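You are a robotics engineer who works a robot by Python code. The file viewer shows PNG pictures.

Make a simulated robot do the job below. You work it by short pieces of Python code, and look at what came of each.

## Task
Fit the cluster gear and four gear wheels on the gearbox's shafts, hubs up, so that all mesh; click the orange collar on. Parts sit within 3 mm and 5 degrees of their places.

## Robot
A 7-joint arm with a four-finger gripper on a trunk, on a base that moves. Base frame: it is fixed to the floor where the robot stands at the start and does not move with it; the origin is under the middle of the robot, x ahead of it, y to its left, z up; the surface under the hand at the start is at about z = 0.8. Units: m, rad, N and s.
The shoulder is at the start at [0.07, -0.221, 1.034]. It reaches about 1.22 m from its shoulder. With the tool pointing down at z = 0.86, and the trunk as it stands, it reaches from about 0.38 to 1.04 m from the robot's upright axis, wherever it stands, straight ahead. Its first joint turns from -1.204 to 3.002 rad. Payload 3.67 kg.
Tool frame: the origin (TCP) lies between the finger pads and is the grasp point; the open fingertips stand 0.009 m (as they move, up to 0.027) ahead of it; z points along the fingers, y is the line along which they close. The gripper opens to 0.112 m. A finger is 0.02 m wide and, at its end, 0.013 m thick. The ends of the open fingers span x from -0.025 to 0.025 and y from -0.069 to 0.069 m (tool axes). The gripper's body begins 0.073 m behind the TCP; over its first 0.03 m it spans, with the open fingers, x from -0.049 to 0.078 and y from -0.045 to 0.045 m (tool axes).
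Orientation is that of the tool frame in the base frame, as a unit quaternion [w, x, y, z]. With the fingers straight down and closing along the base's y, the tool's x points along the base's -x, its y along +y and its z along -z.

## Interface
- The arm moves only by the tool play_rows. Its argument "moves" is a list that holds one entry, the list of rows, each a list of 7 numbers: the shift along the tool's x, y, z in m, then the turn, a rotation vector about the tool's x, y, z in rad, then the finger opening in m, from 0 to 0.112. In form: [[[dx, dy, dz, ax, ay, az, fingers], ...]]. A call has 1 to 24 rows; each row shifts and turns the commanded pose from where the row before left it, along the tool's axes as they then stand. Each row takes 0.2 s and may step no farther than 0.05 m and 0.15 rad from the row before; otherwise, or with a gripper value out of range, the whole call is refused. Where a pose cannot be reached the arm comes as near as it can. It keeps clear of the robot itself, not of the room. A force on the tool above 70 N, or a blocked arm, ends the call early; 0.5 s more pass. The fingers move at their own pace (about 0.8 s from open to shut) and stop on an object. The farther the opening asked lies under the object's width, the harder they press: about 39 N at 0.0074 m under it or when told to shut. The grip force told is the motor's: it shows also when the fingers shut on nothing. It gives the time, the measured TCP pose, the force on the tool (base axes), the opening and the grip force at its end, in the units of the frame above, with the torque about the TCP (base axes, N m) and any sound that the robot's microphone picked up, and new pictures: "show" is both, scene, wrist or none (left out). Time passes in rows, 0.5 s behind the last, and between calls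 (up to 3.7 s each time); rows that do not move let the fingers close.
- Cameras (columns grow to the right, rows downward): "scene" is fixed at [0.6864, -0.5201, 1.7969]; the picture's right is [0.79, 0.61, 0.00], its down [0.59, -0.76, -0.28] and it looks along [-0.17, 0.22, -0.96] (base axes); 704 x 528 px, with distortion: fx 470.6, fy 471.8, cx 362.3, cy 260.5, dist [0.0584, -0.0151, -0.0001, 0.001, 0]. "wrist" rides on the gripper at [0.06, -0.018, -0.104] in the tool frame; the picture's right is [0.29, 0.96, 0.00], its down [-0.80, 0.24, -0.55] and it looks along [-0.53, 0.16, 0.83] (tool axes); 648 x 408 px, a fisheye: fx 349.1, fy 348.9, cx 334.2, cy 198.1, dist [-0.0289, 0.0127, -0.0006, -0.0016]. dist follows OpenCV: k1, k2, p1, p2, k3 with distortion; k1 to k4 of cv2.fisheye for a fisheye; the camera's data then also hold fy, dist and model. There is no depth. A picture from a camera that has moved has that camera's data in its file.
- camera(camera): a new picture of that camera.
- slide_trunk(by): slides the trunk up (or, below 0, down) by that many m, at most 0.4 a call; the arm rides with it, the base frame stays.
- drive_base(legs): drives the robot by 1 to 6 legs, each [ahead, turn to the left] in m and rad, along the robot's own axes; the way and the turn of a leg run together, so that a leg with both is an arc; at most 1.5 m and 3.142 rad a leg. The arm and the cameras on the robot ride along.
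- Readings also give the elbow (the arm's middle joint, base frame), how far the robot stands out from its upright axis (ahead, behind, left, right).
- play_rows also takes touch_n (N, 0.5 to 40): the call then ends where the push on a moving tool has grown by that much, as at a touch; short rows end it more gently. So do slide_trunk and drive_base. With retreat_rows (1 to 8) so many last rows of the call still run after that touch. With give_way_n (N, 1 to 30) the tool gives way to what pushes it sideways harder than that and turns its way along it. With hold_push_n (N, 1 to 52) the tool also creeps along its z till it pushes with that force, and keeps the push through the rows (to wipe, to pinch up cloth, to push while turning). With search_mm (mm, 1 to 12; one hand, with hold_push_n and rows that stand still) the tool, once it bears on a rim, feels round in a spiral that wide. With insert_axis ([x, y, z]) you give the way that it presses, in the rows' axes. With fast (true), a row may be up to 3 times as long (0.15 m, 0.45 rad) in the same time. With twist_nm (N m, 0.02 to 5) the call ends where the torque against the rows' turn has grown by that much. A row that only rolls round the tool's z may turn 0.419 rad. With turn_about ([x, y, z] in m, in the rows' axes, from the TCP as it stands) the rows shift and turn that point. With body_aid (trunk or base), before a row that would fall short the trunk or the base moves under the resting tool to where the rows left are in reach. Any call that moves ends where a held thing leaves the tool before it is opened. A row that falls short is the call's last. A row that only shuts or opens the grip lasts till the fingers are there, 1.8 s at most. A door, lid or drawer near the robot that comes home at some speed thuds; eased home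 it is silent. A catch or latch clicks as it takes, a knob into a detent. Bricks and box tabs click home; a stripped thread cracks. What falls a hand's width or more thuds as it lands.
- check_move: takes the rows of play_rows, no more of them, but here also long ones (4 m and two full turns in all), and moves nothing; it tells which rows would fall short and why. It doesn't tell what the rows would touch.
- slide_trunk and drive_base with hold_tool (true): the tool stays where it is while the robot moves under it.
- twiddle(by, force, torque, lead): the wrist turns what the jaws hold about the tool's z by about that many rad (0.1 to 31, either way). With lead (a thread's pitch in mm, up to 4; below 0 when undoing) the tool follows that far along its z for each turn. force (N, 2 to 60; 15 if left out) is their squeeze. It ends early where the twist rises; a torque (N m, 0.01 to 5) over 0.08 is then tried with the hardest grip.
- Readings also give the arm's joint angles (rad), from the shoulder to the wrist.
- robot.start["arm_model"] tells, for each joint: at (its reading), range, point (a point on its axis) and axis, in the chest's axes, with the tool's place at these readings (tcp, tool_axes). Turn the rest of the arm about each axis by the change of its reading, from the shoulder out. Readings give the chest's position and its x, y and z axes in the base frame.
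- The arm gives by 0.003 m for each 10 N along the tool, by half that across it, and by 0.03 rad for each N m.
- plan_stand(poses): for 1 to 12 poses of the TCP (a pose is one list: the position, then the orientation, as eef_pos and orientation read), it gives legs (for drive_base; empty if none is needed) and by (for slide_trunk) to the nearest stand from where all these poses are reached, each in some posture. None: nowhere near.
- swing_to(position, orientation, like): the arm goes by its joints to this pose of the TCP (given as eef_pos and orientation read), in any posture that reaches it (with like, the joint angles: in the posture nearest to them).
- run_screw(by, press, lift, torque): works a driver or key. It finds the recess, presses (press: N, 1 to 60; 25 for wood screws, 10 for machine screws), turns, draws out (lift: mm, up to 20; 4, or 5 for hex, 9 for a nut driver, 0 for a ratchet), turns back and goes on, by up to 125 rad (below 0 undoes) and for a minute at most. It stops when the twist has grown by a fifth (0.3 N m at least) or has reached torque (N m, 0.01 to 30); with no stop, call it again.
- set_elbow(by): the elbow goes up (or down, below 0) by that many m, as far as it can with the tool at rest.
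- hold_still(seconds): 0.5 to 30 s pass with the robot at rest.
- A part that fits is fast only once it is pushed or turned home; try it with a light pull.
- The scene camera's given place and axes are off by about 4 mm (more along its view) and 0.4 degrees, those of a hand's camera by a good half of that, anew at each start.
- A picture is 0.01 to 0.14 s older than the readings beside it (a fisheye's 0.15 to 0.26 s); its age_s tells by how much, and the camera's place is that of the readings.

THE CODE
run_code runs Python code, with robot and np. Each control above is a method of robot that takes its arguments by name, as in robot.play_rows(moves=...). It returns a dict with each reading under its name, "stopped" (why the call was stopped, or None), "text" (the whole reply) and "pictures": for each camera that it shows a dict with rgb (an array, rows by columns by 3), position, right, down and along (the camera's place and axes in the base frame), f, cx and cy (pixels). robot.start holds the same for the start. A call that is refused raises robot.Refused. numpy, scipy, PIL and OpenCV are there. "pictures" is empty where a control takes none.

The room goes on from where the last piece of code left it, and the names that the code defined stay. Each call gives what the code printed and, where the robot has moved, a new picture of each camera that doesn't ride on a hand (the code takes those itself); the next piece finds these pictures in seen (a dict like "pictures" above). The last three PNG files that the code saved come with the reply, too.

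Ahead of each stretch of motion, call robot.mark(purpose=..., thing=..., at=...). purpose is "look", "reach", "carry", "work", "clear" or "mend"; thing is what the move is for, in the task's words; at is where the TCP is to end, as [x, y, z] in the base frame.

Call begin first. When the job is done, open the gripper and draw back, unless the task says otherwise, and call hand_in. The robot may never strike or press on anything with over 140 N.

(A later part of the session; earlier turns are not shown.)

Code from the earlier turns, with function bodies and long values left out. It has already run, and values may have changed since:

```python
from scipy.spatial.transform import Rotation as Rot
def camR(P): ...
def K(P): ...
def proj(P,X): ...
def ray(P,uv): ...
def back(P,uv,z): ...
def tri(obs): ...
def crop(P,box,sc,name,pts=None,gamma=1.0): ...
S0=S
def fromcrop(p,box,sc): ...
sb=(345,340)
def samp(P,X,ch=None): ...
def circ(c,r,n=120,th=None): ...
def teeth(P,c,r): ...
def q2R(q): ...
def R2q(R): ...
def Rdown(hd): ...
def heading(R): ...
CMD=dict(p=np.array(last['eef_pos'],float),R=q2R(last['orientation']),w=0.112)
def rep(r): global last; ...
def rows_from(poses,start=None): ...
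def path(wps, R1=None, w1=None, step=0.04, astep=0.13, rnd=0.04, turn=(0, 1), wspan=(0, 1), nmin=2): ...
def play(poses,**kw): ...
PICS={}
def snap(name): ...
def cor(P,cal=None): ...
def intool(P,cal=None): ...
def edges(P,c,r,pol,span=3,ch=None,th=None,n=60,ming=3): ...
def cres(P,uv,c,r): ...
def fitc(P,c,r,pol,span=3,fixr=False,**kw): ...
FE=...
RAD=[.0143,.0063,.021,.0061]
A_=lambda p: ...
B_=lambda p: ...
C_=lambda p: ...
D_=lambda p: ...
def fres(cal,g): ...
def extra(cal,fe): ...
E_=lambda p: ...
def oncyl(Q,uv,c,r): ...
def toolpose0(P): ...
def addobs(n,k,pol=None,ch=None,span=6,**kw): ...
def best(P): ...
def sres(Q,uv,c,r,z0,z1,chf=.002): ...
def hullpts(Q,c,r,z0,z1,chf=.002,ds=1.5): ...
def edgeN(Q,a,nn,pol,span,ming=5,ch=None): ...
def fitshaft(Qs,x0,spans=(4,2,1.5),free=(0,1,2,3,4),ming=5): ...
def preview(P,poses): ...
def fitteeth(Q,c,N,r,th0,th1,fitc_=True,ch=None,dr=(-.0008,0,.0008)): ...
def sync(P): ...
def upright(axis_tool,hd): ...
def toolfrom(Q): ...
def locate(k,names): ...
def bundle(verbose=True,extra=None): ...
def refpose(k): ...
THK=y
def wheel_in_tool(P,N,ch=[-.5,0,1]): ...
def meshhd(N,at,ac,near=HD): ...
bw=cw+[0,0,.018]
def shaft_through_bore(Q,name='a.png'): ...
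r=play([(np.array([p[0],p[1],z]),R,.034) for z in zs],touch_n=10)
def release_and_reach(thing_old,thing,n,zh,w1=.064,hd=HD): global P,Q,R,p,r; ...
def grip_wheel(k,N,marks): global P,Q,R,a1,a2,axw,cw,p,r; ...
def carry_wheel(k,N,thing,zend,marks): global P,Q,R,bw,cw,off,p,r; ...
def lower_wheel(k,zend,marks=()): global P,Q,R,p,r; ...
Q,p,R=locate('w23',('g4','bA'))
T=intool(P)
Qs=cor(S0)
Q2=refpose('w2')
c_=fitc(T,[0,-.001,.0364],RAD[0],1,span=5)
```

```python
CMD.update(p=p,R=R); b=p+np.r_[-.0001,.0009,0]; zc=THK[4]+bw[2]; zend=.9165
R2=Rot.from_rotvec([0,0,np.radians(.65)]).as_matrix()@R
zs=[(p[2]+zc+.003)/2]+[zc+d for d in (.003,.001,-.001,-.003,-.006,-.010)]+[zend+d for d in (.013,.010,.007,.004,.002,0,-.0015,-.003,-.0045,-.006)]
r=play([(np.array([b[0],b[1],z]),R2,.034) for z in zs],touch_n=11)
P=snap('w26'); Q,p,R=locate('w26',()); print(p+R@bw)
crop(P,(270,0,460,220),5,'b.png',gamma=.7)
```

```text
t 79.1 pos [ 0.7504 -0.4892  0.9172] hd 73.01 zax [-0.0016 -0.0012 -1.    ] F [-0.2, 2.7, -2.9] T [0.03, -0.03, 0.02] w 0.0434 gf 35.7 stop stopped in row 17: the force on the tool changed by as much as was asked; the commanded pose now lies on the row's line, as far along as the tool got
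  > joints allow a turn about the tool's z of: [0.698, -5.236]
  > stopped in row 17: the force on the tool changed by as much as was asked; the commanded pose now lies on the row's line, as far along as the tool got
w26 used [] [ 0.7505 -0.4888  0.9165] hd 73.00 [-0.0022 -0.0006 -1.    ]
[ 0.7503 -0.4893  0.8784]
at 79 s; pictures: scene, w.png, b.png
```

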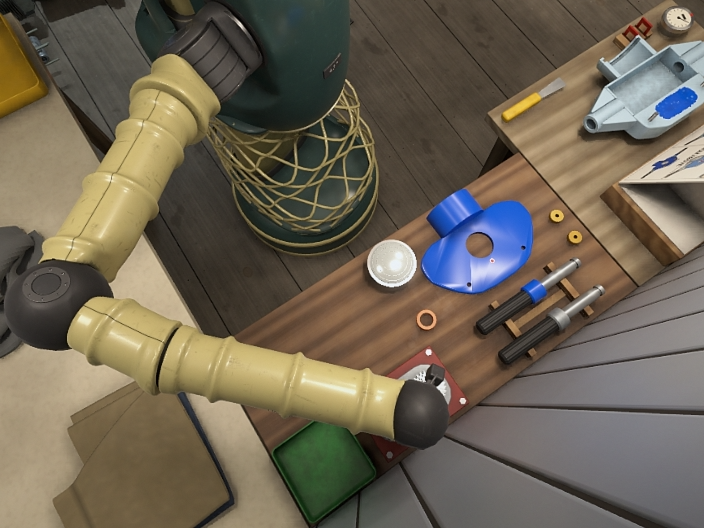

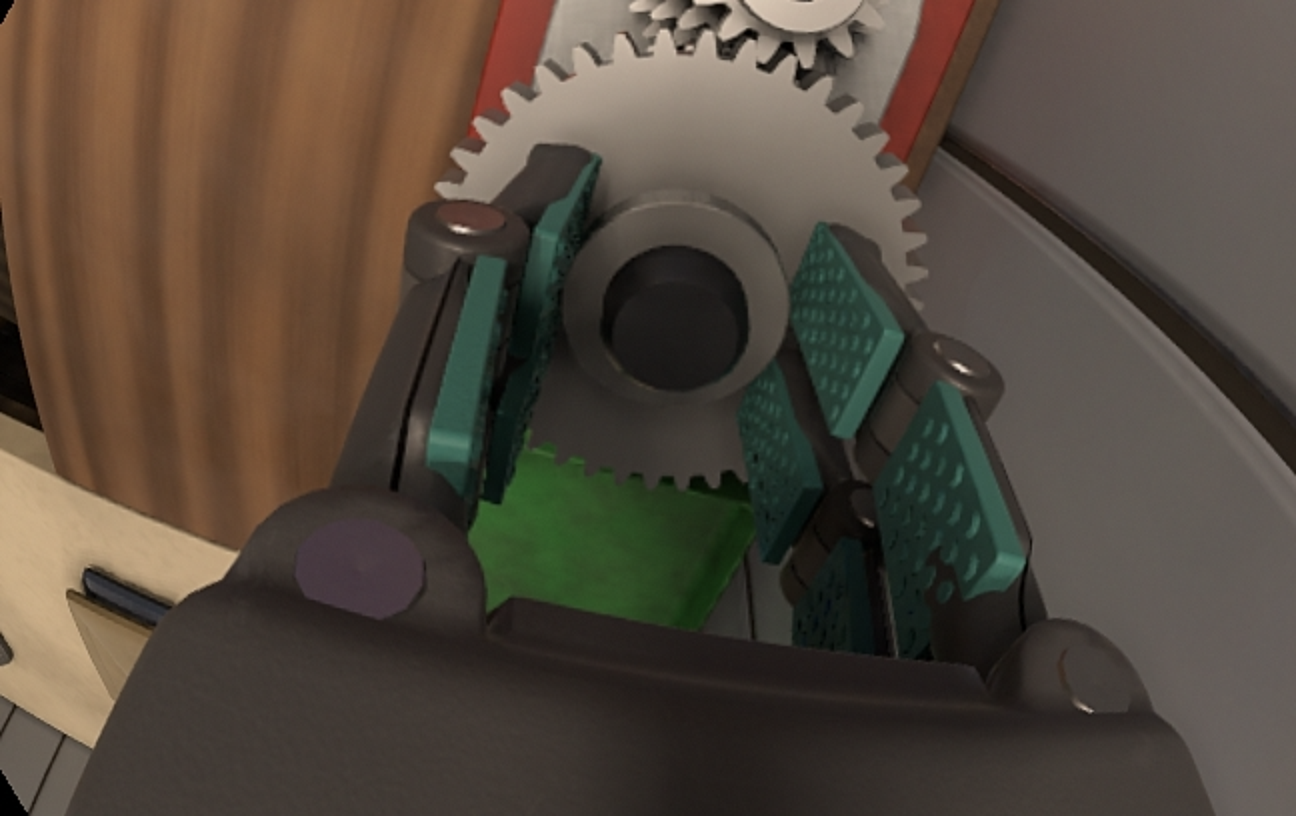

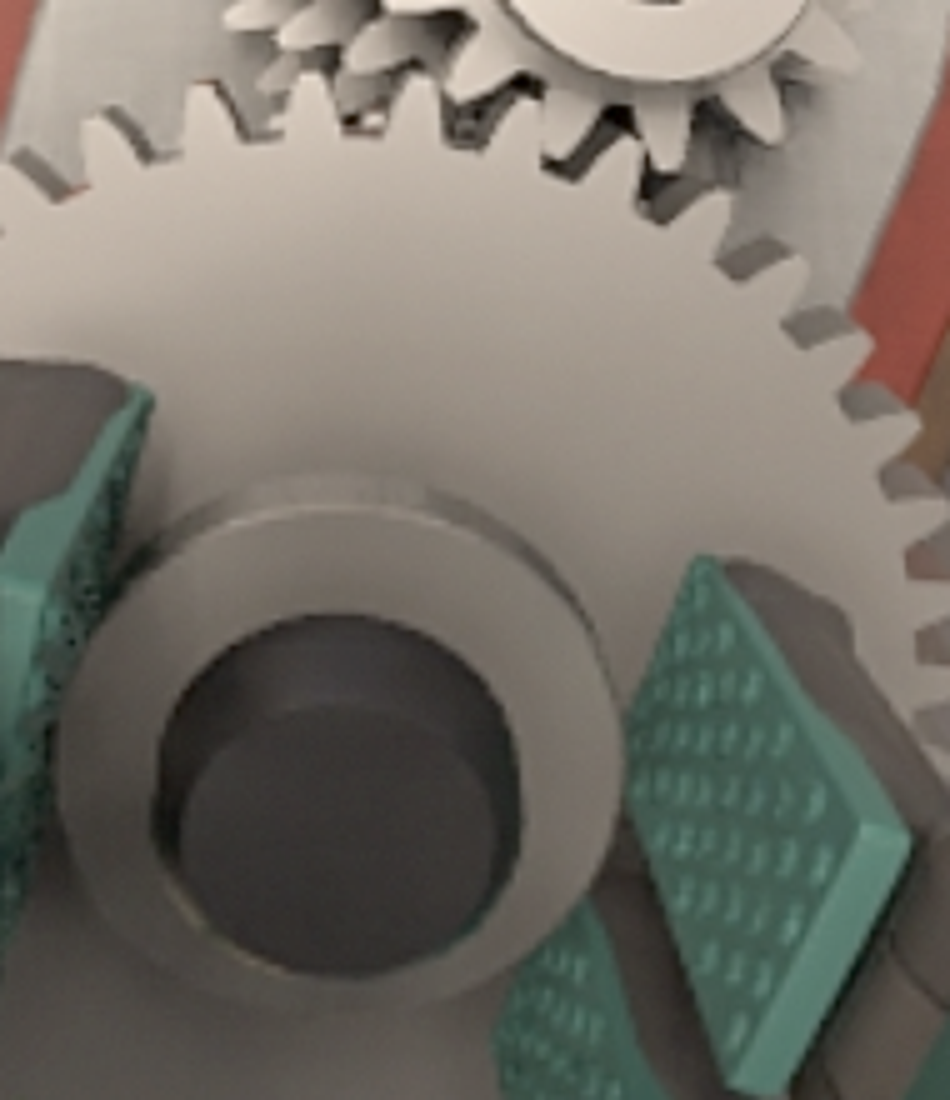

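```python
Qs=cor(S0)
print('blue hole',tri([(Qs,np.array([468.5,284.])),(refpose('w1'),np.array([989/2,55/2]))]),tri([(Qs,np.array([480,245.])),(refpose('w0'),np.array([251.,55]))]))
print('blue edge',back(Qs,[[422,266],[440,286],[470,294]],.83)); print('plate corner',back(Qs,fromcrop((760,45),sb,9),.807),'tool end',back(Qs,[[476,326]],.83))
Q15=refpose('w15'); crop(Q15,(590,0,648,80),12,'a.png',[proj(Q15,circ(FE['co']-[0,0,dz],RAD[2],100)) for dz in (0,.010)])
crop(PICS['w1'],(380,68,440,128),14,'b.png')
```

```text
blue hole (array([ 0.7182, -0.1911,  0.8122]), [array([ 0.1063, -0.076 ]), array([-0.2222,  0.1152])]) (array([ 0.6879, -0.1017,  0.8072]), [array([-0.4524, -0.0997]), array([0.0731, 0.69  ])])
blue edge [[ 0.6178 -0.2248  0.83  ]
 [ 0.673  -0.2373  0.83  ]
 [ 0.732  -0.2132  0.83  ]]
plate corner [[ 0.7258 -0.3464  0.807 ]] tool end [[ 0.7787 -0.2611  0.83  ]]
at 79 s; pictures: a.png, b.png
```

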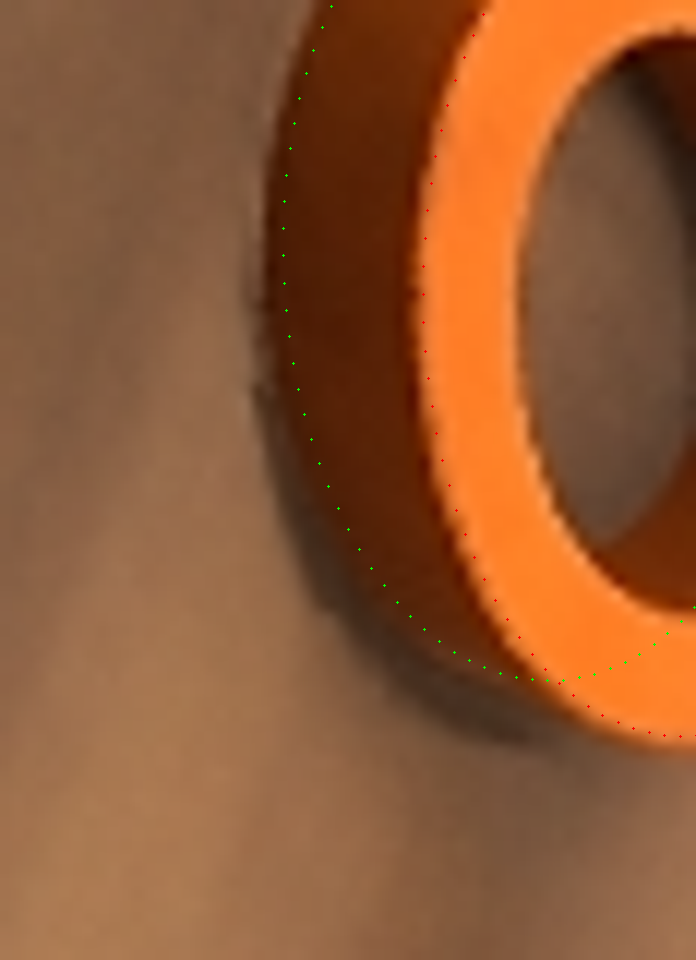

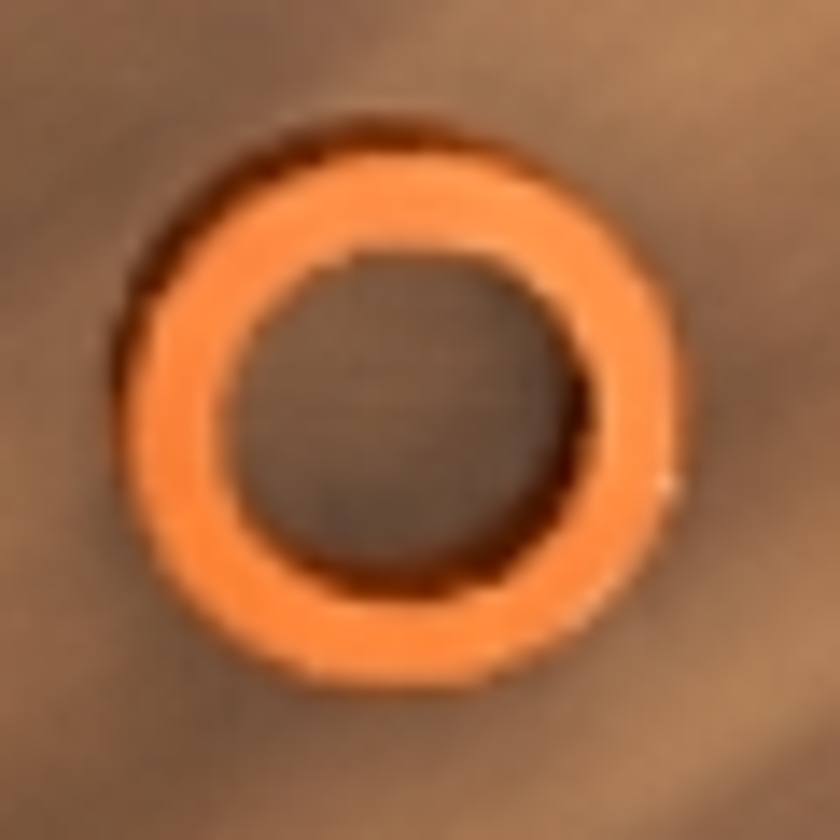

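```python
release_and_reach('largest gear wheel','orange collar','co',.846,w1=.058,hd=88)
P=snap('w27'); Q,p,R=locate('w27',('co','bA','bB','bD')); T=intool(P)
ct=fitc(T,R.T@(FE['co']-p),RAD[2],-1,span=5,ch=[.5,.5,0]); print(ct[:2],r['elbow'])
print(fitc(T,ct[0],.014,1,span=5,ch=[.5,.5,0])[:2])
PICS['s5']=robot.camera(camera='scene')['pictures']['scene']
crop(PICS['s5'],(365,355,460,445),10,'a.png')
```

```text
t 80.8 pos [ 0.7519 -0.4878  0.9153] hd 73.01 zax [-0.0028  0.0004 -1.    ] F [-0.1, 0.2, -0.1] T [0.0, 0.02, 0.02] w 0.0585 gf 0.1 stop None
  > mean force: [0.27, 0.16, -0.87]
  > joints allow a turn about the tool's z of: [0.698, -5.236]
   meas-cmd [ 0.0014  0.001  -0.0012]
t 83.7 pos [ 0.6891 -0.3075  0.845 ] hd 87.89 zax [ 0.0014 -0.0014 -1.    ] F [-0.1, -0.4, 0.6] T [0.03, 0.02, 0.02] w 0.0585 gf 0.1 stop None
  > joints allow a turn about the tool's z of: [0.524, -5.411]
   meas-cmd [-0.0013  0.     -0.001 ]
w27 used ['co', 'bB'] [ 0.6895 -0.3064  0.8458] hd 88.25 [ 0.0002 -0.0004 -1.    ]
(array([-0.0011,  0.0009,  0.0353]), np.float64(0.020846378432487104)) [0.3522, -0.627, 1.2025]
(array([-0.0013,  0.0009,  0.0353]), np.float64(0.014322677178930904))
at 84 s; pictures: scene, w.png, a.png
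```

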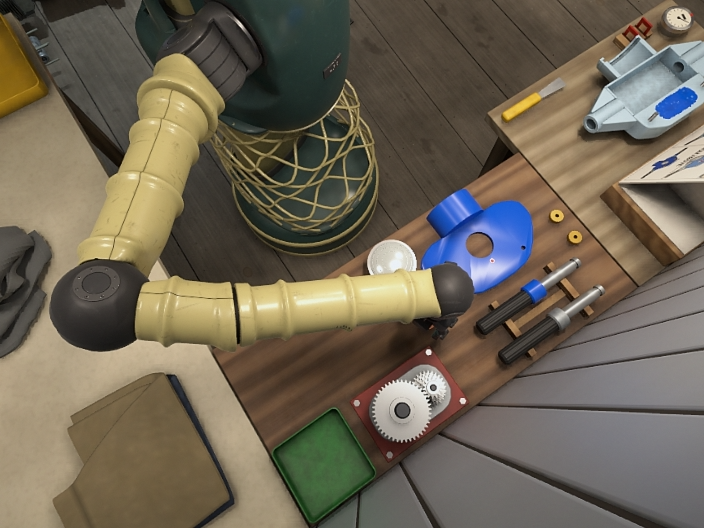

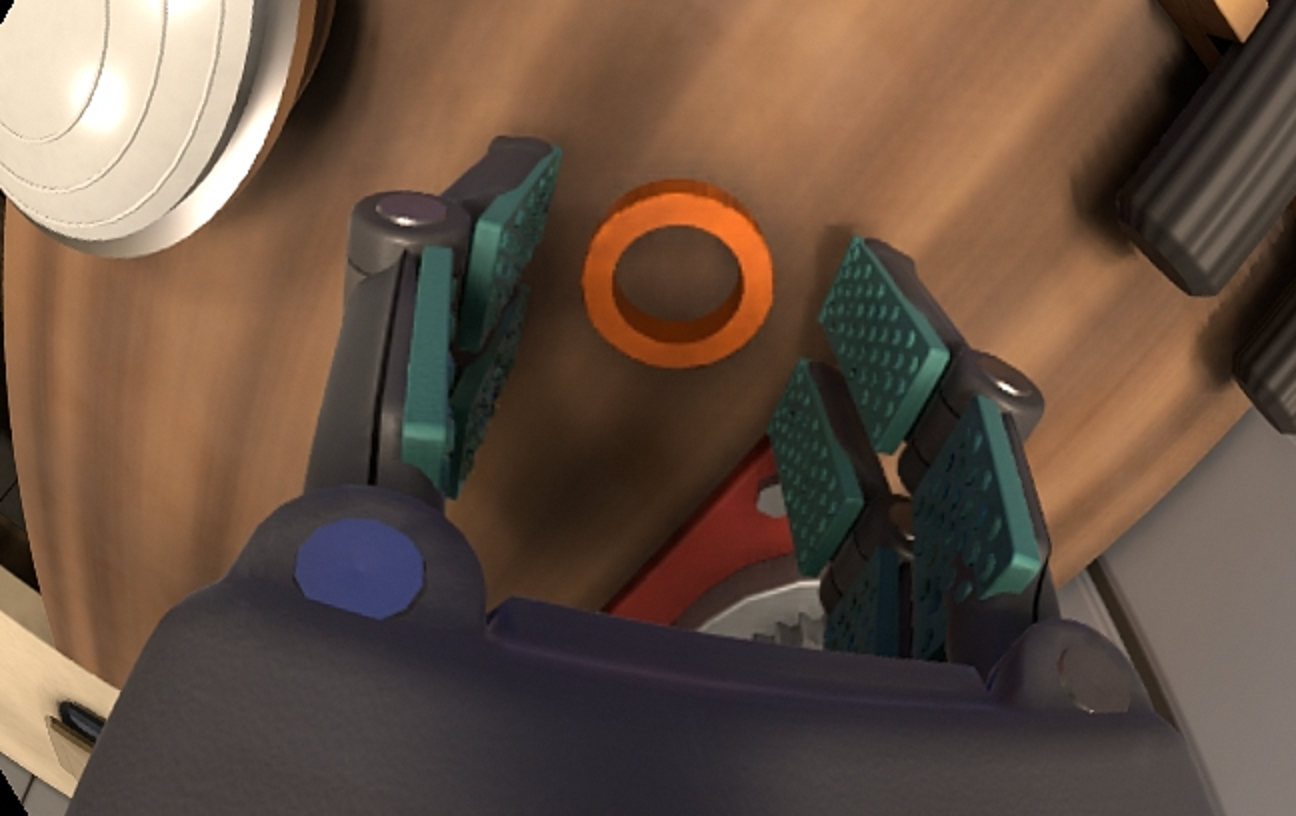

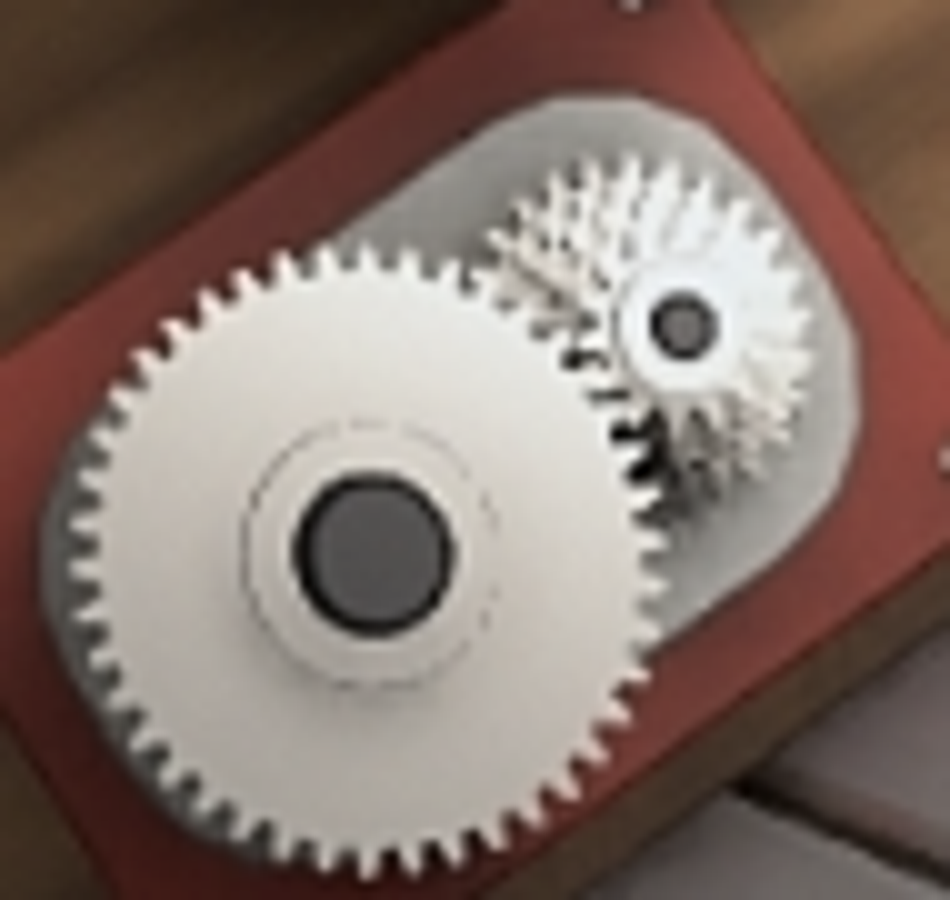

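```python
CMD.update(p=p,R=R); tgt=p+R@(ct[0]*[.8,.8,1])+[0,0,.0195]
ps=path([tgt],w1=.052,step=.008)
r=play(ps+[(tgt,R,.029),(tgt,R,.029),(tgt,R,.029)])
P=snap('w28'); Q,p,R=locate('w28',('bB',))
def collar_in_tool(P):
    T=intool(P); c,r_,_,m=fitc(T,[0,0,.0195],.0143,1,span=6,ch=[1,0,-.5]); z=.0195+(.0143-r_)/.117; c=fitc(T,[c[0],c[1],z],.0143,1,span=4,ch=[1,0,-.5])[0]
    print('collar in tool',c,r_,m); return c
cw=collar_in_tool(P); axw=R.T@np.array([0,0,-1.]); print(axw); T=intool(P)
crop(P,(270,80,410,220),7,'a.png',[proj(T,circ(cw+[0,0,dz],.0143,100)) for dz in (0,.010)],gamma=.7)
```

```text
t 85.7 pos [ 0.6928 -0.3075  0.8286] hd 87.89 zax [ 0.  0. -1.] F [0.0, -0.9, -0.3] T [-0.02, -0.01, 0.04] w 0.0394 gf 36.9 stop None
  > mean force: [0.24, -0.2, 0.11]
  > joints allow a turn about the tool's z of: [0.524, -5.411]
   meas-cmd [ 0.0026 -0.0002 -0.0014]
w28 used [] [ 0.693  -0.3074  0.8284] hd 87.92 [ 0.0003  0.0003 -1.    ]
collar in tool [-0.0005 -0.      0.0184] 0.014431222854646602 0.11407161771035101
[-0.0003 -0.0002  1.    ]
at 86 s; pictures: scene, w.png, a.png
```

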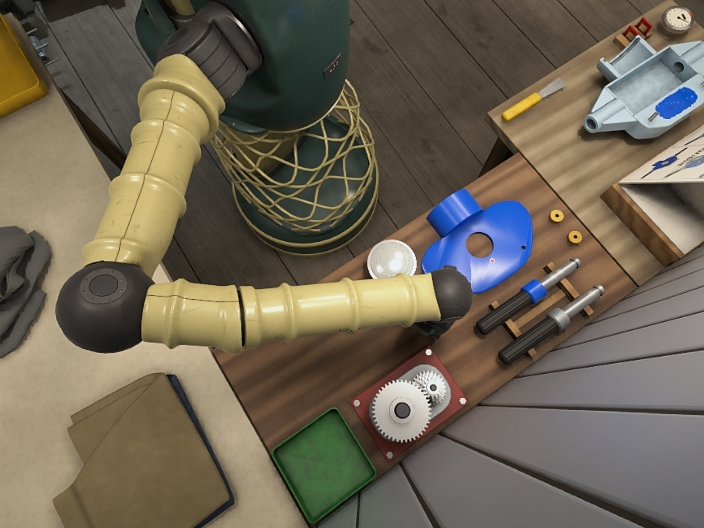

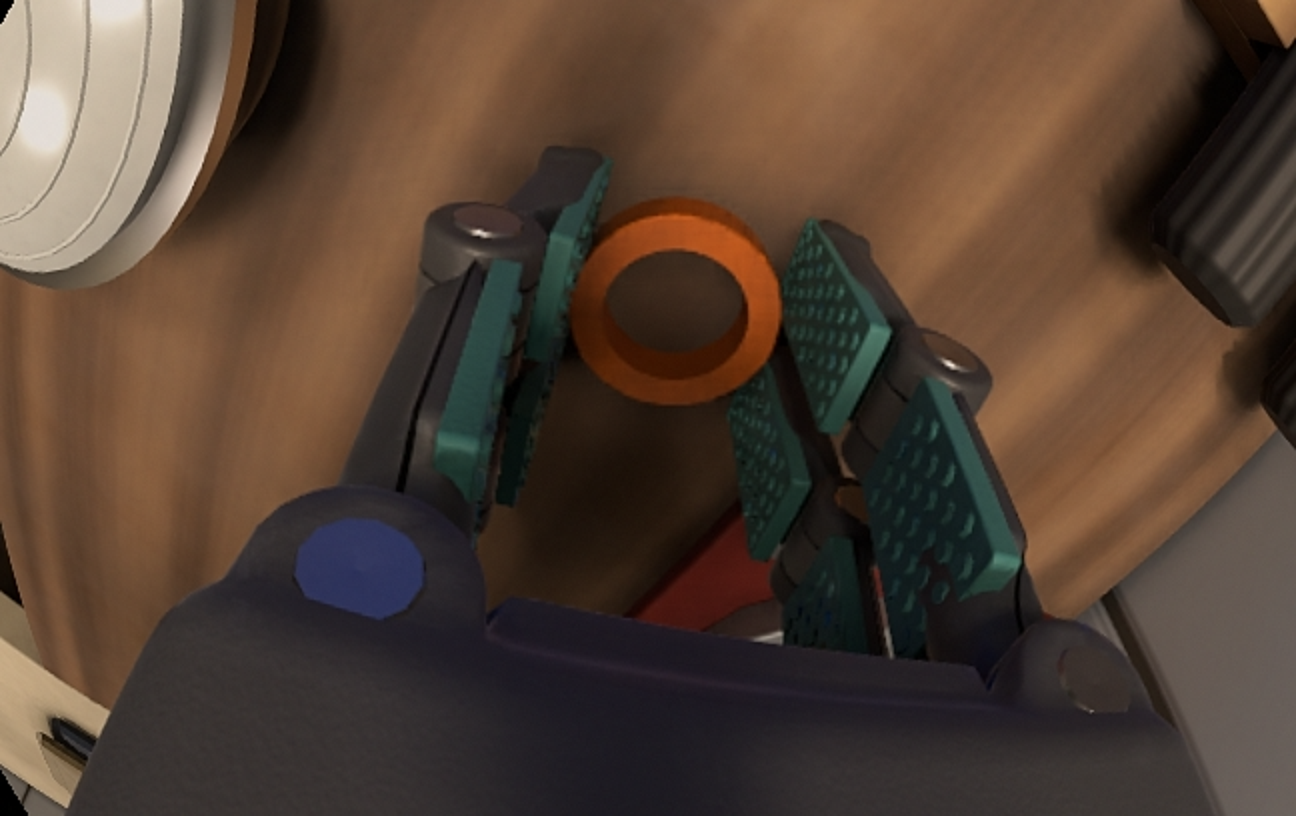

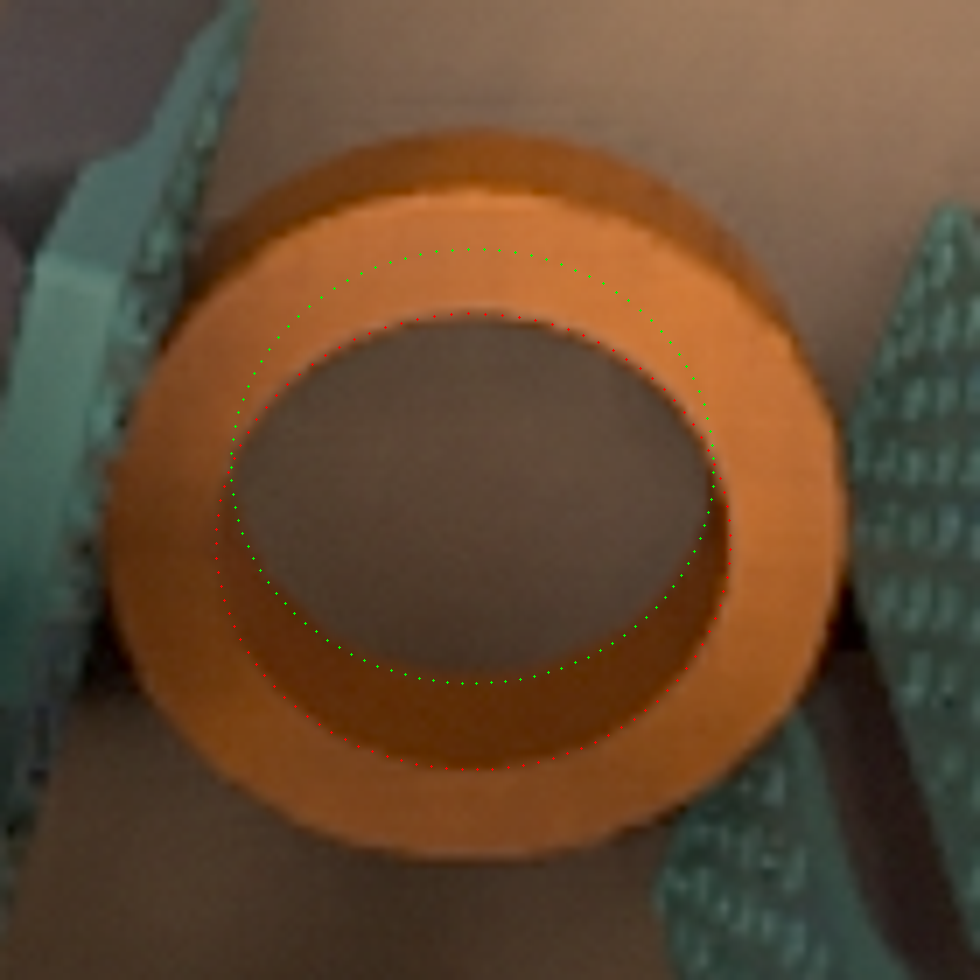

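```python
CMD.update(p=p,R=R); Rw=Rdown(80); bw=cw+[0,0,.012]
robot.mark(purpose='carry',thing='orange collar',at=[.7506,-.4869,.927])
tgt=np.array([*THK[:2],THK[4]+.007])-Rw@bw
r=play(path([p+[0,0,.05],[.712,-.37,.965],tgt+[0,0,.02],tgt],R1=Rw,step=.03,rnd=.04,turn=(.1,.8)))
P=snap('w29'); Q,p,R=locate('w29',()); cw=collar_in_tool(P); bw=cw+[0,0,.012]; print(p+R@bw)
off=shaft_through_bore(Q)-(p+R@bw)[:2]; print('offset',off)
print(fitteeth(Q,[*THK[:2],.888],42,.0525,10,140))
```

```text
t 88.6 pos [ 0.7502 -0.4891  0.9454] hd 80.18 zax [ 0.0043  0.001  -1.    ] F [0.2, 0.1, 0.5] T [0.02, -0.01, -0.03] w 0.0394 gf 37.6 stop None
  > joints allow a turn about the tool's z of: [0.873, -5.236]
   meas-cmd [-0.0005 -0.0027  0.0009]
w29 used [] [ 0.7499 -0.4891  0.9461] hd 80.14 [ 0.0044  0.0008 -1.    ]
collar in tool [-0.0005 -0.      0.0185] 0.014420917972045989 0.11673510910101129
[ 0.75   -0.4895  0.9157]
thick seen [ 0.7503 -0.4874] [-0.0003 -0.0005] 0.21835826546260556 50  cluster hub seen [-0.0001  0.0004] 0.2866154693838545 34
offset [0.0003 0.0022]
(array([ 0.7506, -0.4886]), np.float64(-1.954698121240823), np.float64(47.41590600853184))
at 89 s; pictures: scene, w.png, a.png
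```

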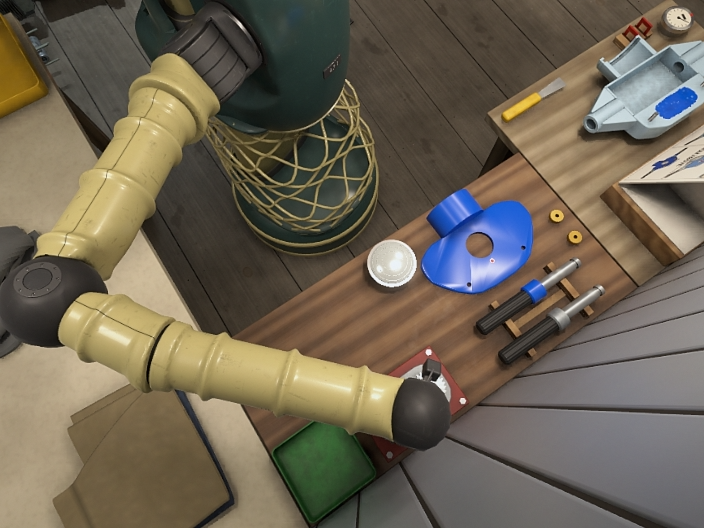

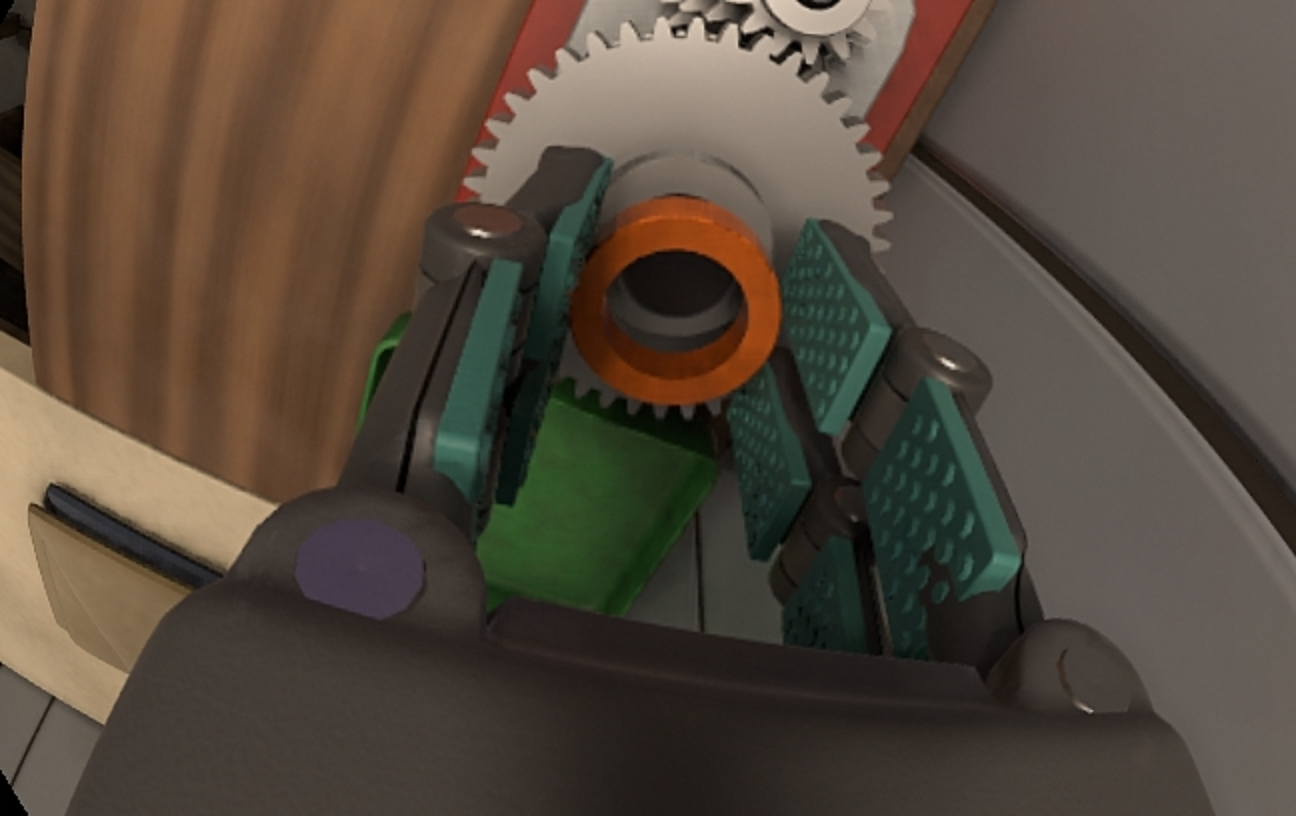

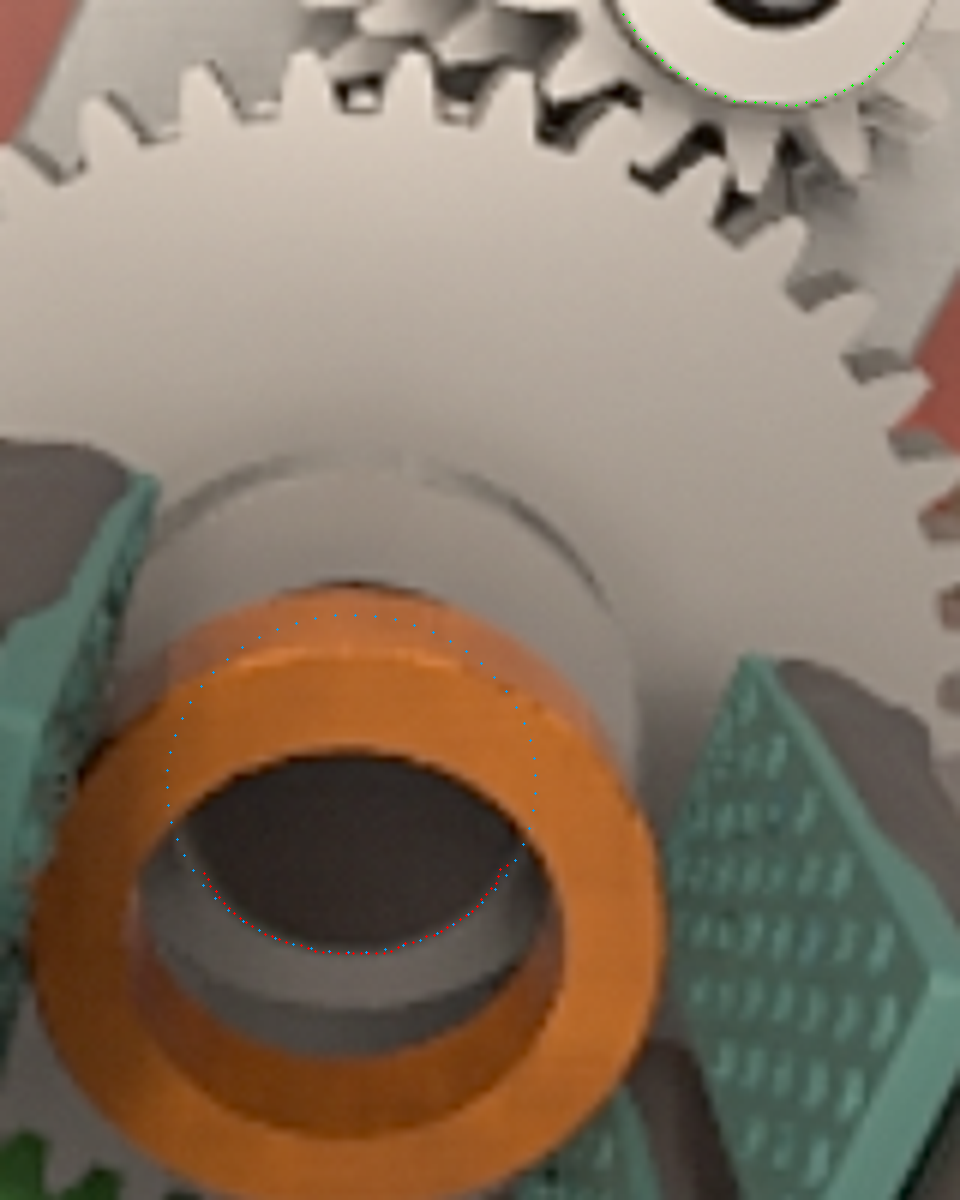

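```python
CMD.update(p=p,R=R); b=p+np.r_[.0003,.0018,0]
zs=[.9435,.941,.939,.937,.935,.933,.931,.929,.9275,.926,.9245,.923,.9215]
r=play([(np.array([b[0],b[1],z]),R,.029) for z in zs],touch_n=8)
P=snap('w30'); Q,p,R=locate('w30',()); c_=collar_in_tool(P); print(p+R@bw)
crop(P,(270,60,410,220),6,'a.png',gamma=.7)
```

```text
t 90.7 pos [ 0.7503 -0.4864  0.9346] hd 80.02 zax [ 0.0064 -0.0077 -1.    ] F [-0.4, -1.0, 0.7] T [-0.04, 0.02, 0.04] w 0.0394 gf 36.0 stop stopped in row 8: the force on the tool changed by as much as was asked; the commanded pose now lies on the row's line, as far along as the tool got
  > joints allow a turn about the tool's z of: [0.873, -5.236]
  > stopped in row 8: the force on the tool changed by as much as was asked; the commanded pose now lies on the row's line, as far along as the tool got
w30 used [] [ 0.7507 -0.4864  0.9344] hd 80.04 [ 0.0075 -0.0072 -0.9999]
collar in tool [-0.0004 -0.      0.0183] 0.014443313397642966 0.13399243552302378
[ 0.7508 -0.4871  0.904 ]
at 91 s; pictures: scene, w.png, a.png
```

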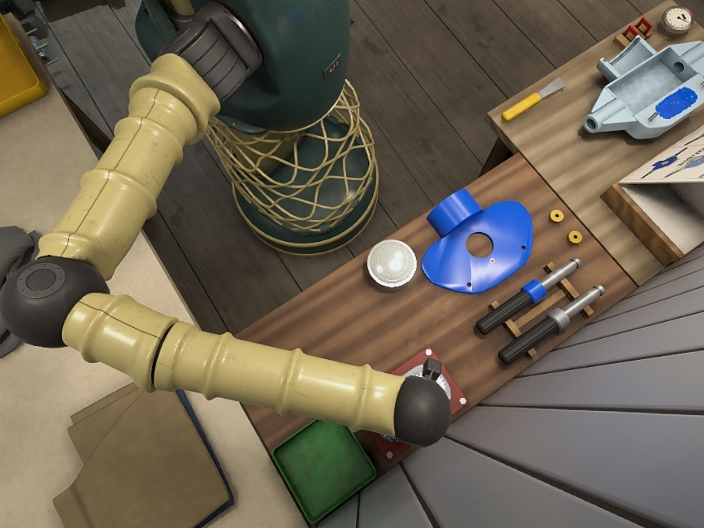

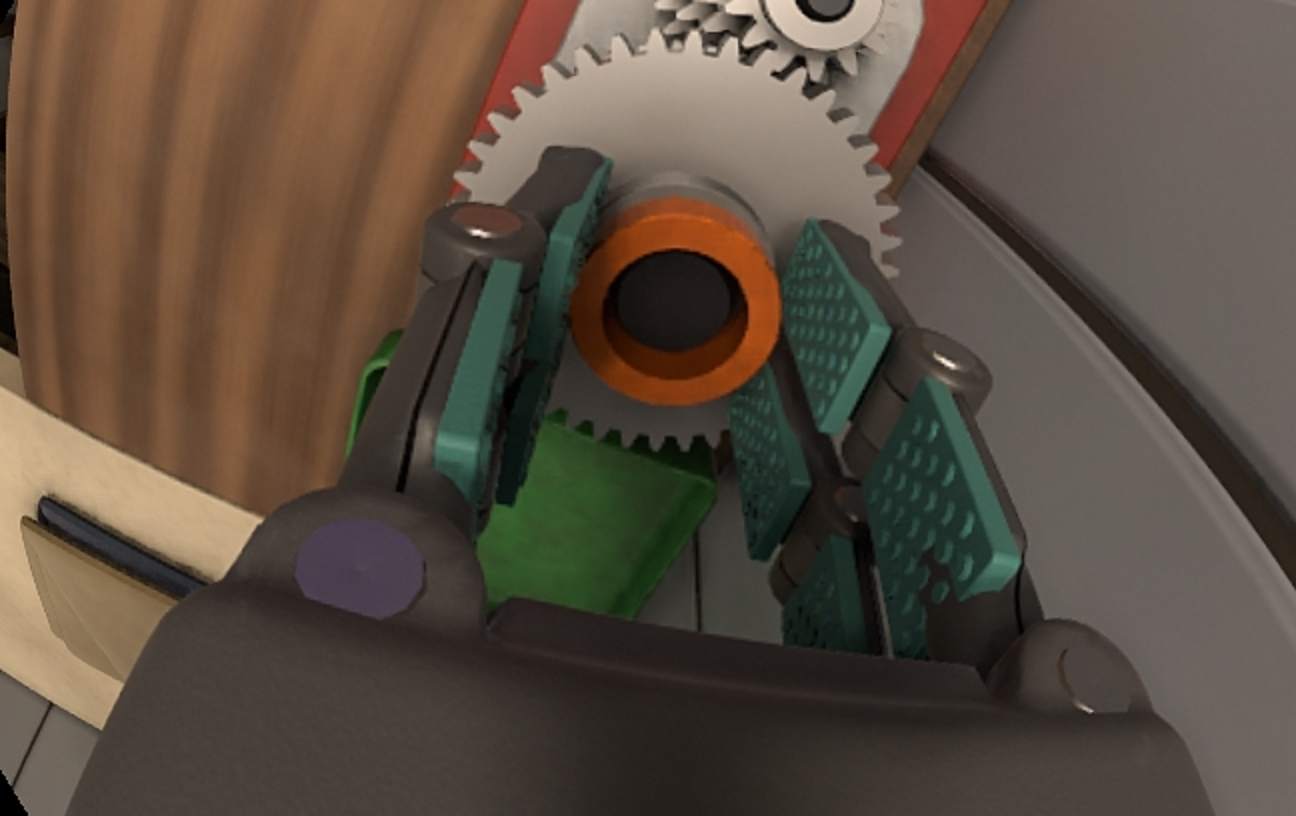

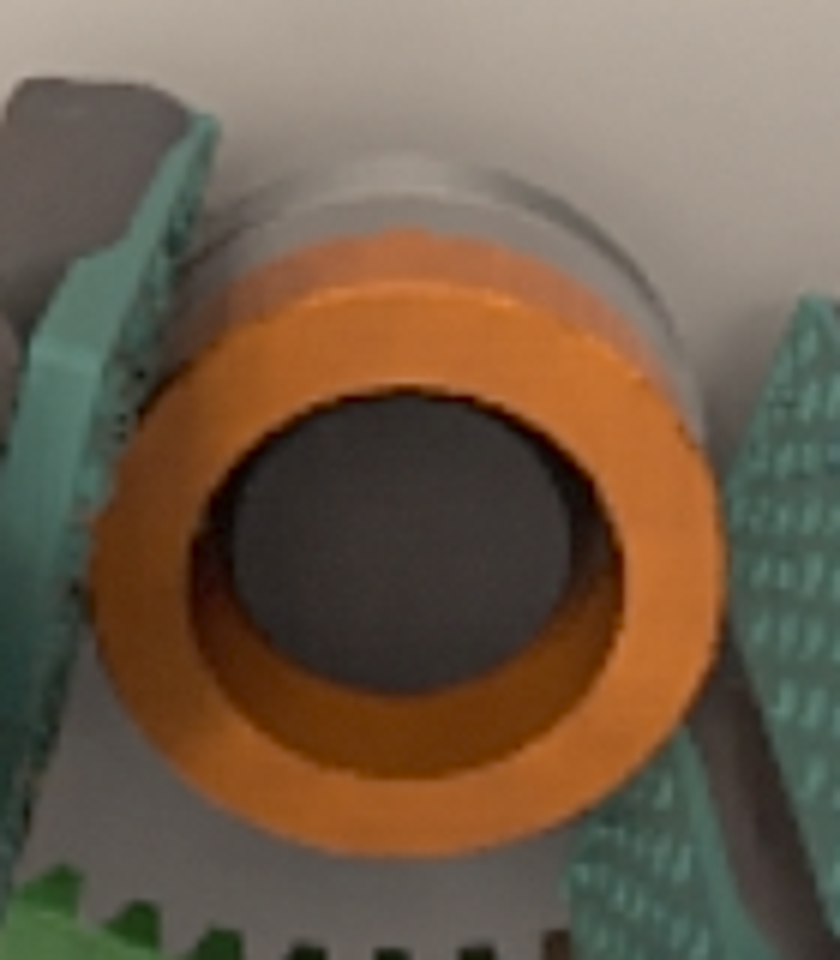

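```python
CMD.update(p=p,R=R)
robot.mark(purpose='work',thing='orange collar',at=[.7506,-.4869,.927])
r=play([(p-[0,0,dz],R,.029) for dz in np.arange(.0015,.0181,.0015)],touch_n=32)
P=snap('w31'); Q,p,R=locate('w31',()); c_=collar_in_tool(P); print(p+R@(c_+[0,0,.012]))
crop(P,(270,60,410,220),6,'a.png',gamma=.7)
```

```text
t 93.3 pos [ 0.7507 -0.4873  0.9278] hd 80.02 zax [ 0.0095 -0.0051 -0.9999] F [5.6, -10.1, 17.9] T [-0.21, -0.06, 0.03] w 0.0394 gf 36.9 stop None
  > joints allow a turn about the tool's z of: [0.873, -5.236]
  > heard: snap
   meas-cmd [ 0.     -0.0009  0.0114]
w31 used [] [ 0.7502 -0.4873  0.9264] hd 80.04 [ 0.01   -0.0047 -0.9999]
collar in tool [-0.0005  0.0001  0.0175] 0.014535624854470911 0.14064167954169038
[ 0.7505 -0.488   0.8969]
at 93 s; pictures: scene, w.png, a.png
```

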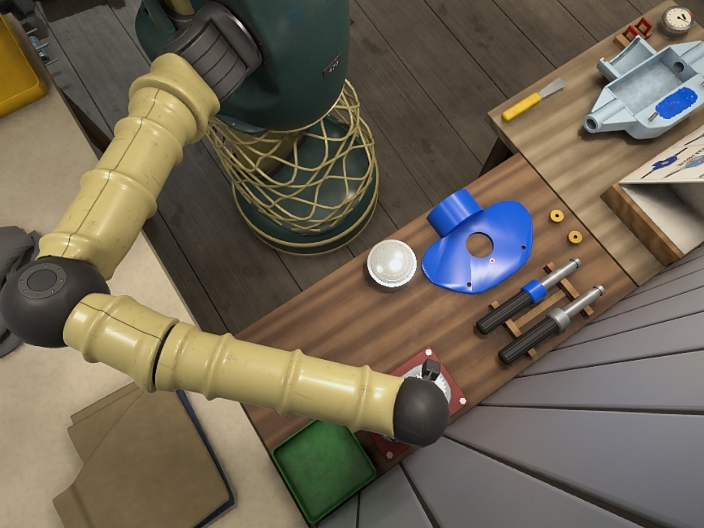

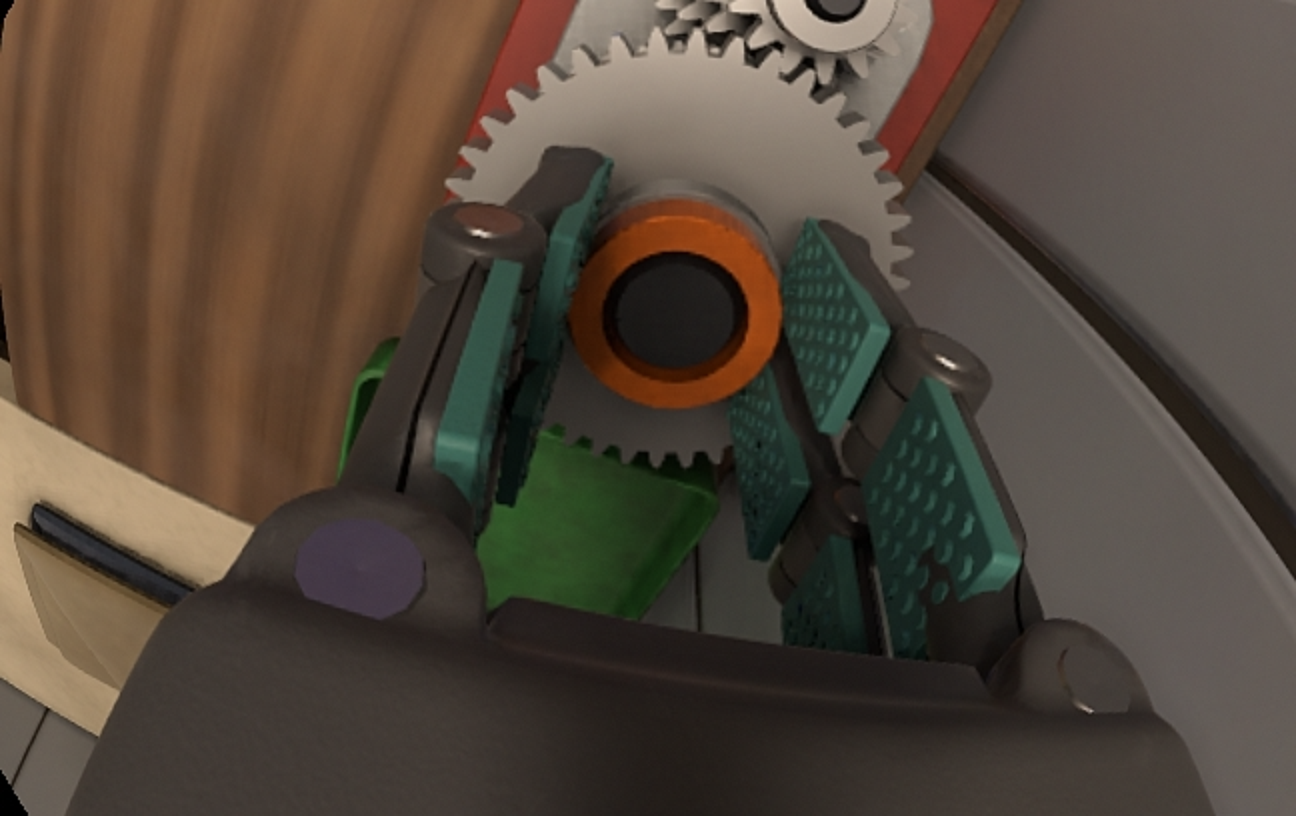

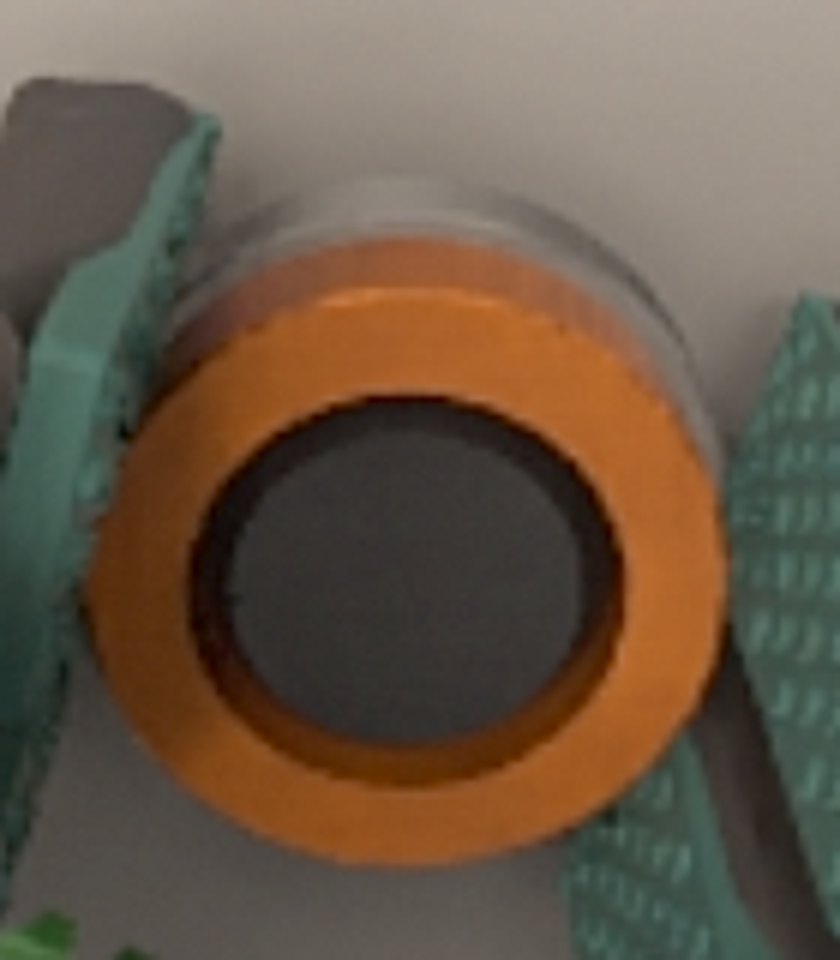

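```python
robot.mark(purpose='work',thing='orange collar',at=[.7506,-.4869,.928])
c0=CMD['p'].copy(); Rk=CMD['R'].copy()
r=play([(c0+[0,0,dz],Rk,.029) for dz in (.003,.006)])
if r['contact_force'][2]>1:
    r=play([(c0+[0,0,dz],Rk,.029) for dz in (.009,.0115,.0135,.0135,.0135)])
P=snap('w32'); Q,p,R=locate('w32',()); c_=collar_in_tool(P); print(p+R@(c_+[0,0,.012]))
crop(P,(270,60,410,220),6,'a.png',gamma=.7)
```

```text
t 93.9 pos [ 0.7508 -0.4873  0.9278] hd 80.02 zax [ 0.0092 -0.0079 -0.9999] F [2.2, -8.3, 9.6] T [-0.2, -0.13, 0.04] w 0.0394 gf 36.7 stop None
  > joints allow a turn about the tool's z of: [0.873, -5.236]
   meas-cmd [ 0.0001 -0.0009  0.0054]
t 95.0 pos [ 0.7508 -0.4873  0.9278] hd 80.02 zax [ 0.0095 -0.0051 -0.9999] F [2.1, -4.0, -6.4] T [-0.22, -0.31, 0.03] w 0.0394 gf 36.2 stop None
  > mean force: [2.33, -4.94, -6.11]
  > joints allow a turn about the tool's z of: [0.873, -5.236]
   meas-cmd [ 0.0001 -0.0009 -0.0021]
w32 used [] [ 0.7503 -0.4873  0.9264] hd 80.03 [ 0.0094 -0.0047 -0.9999]
collar in tool [-0.0011  0.0002  0.018 ] 0.01447158122284946 0.11588686335590445
[ 0.7506 -0.4886  0.8963]
at 95 s; pictures: scene, w.png, a.png
```

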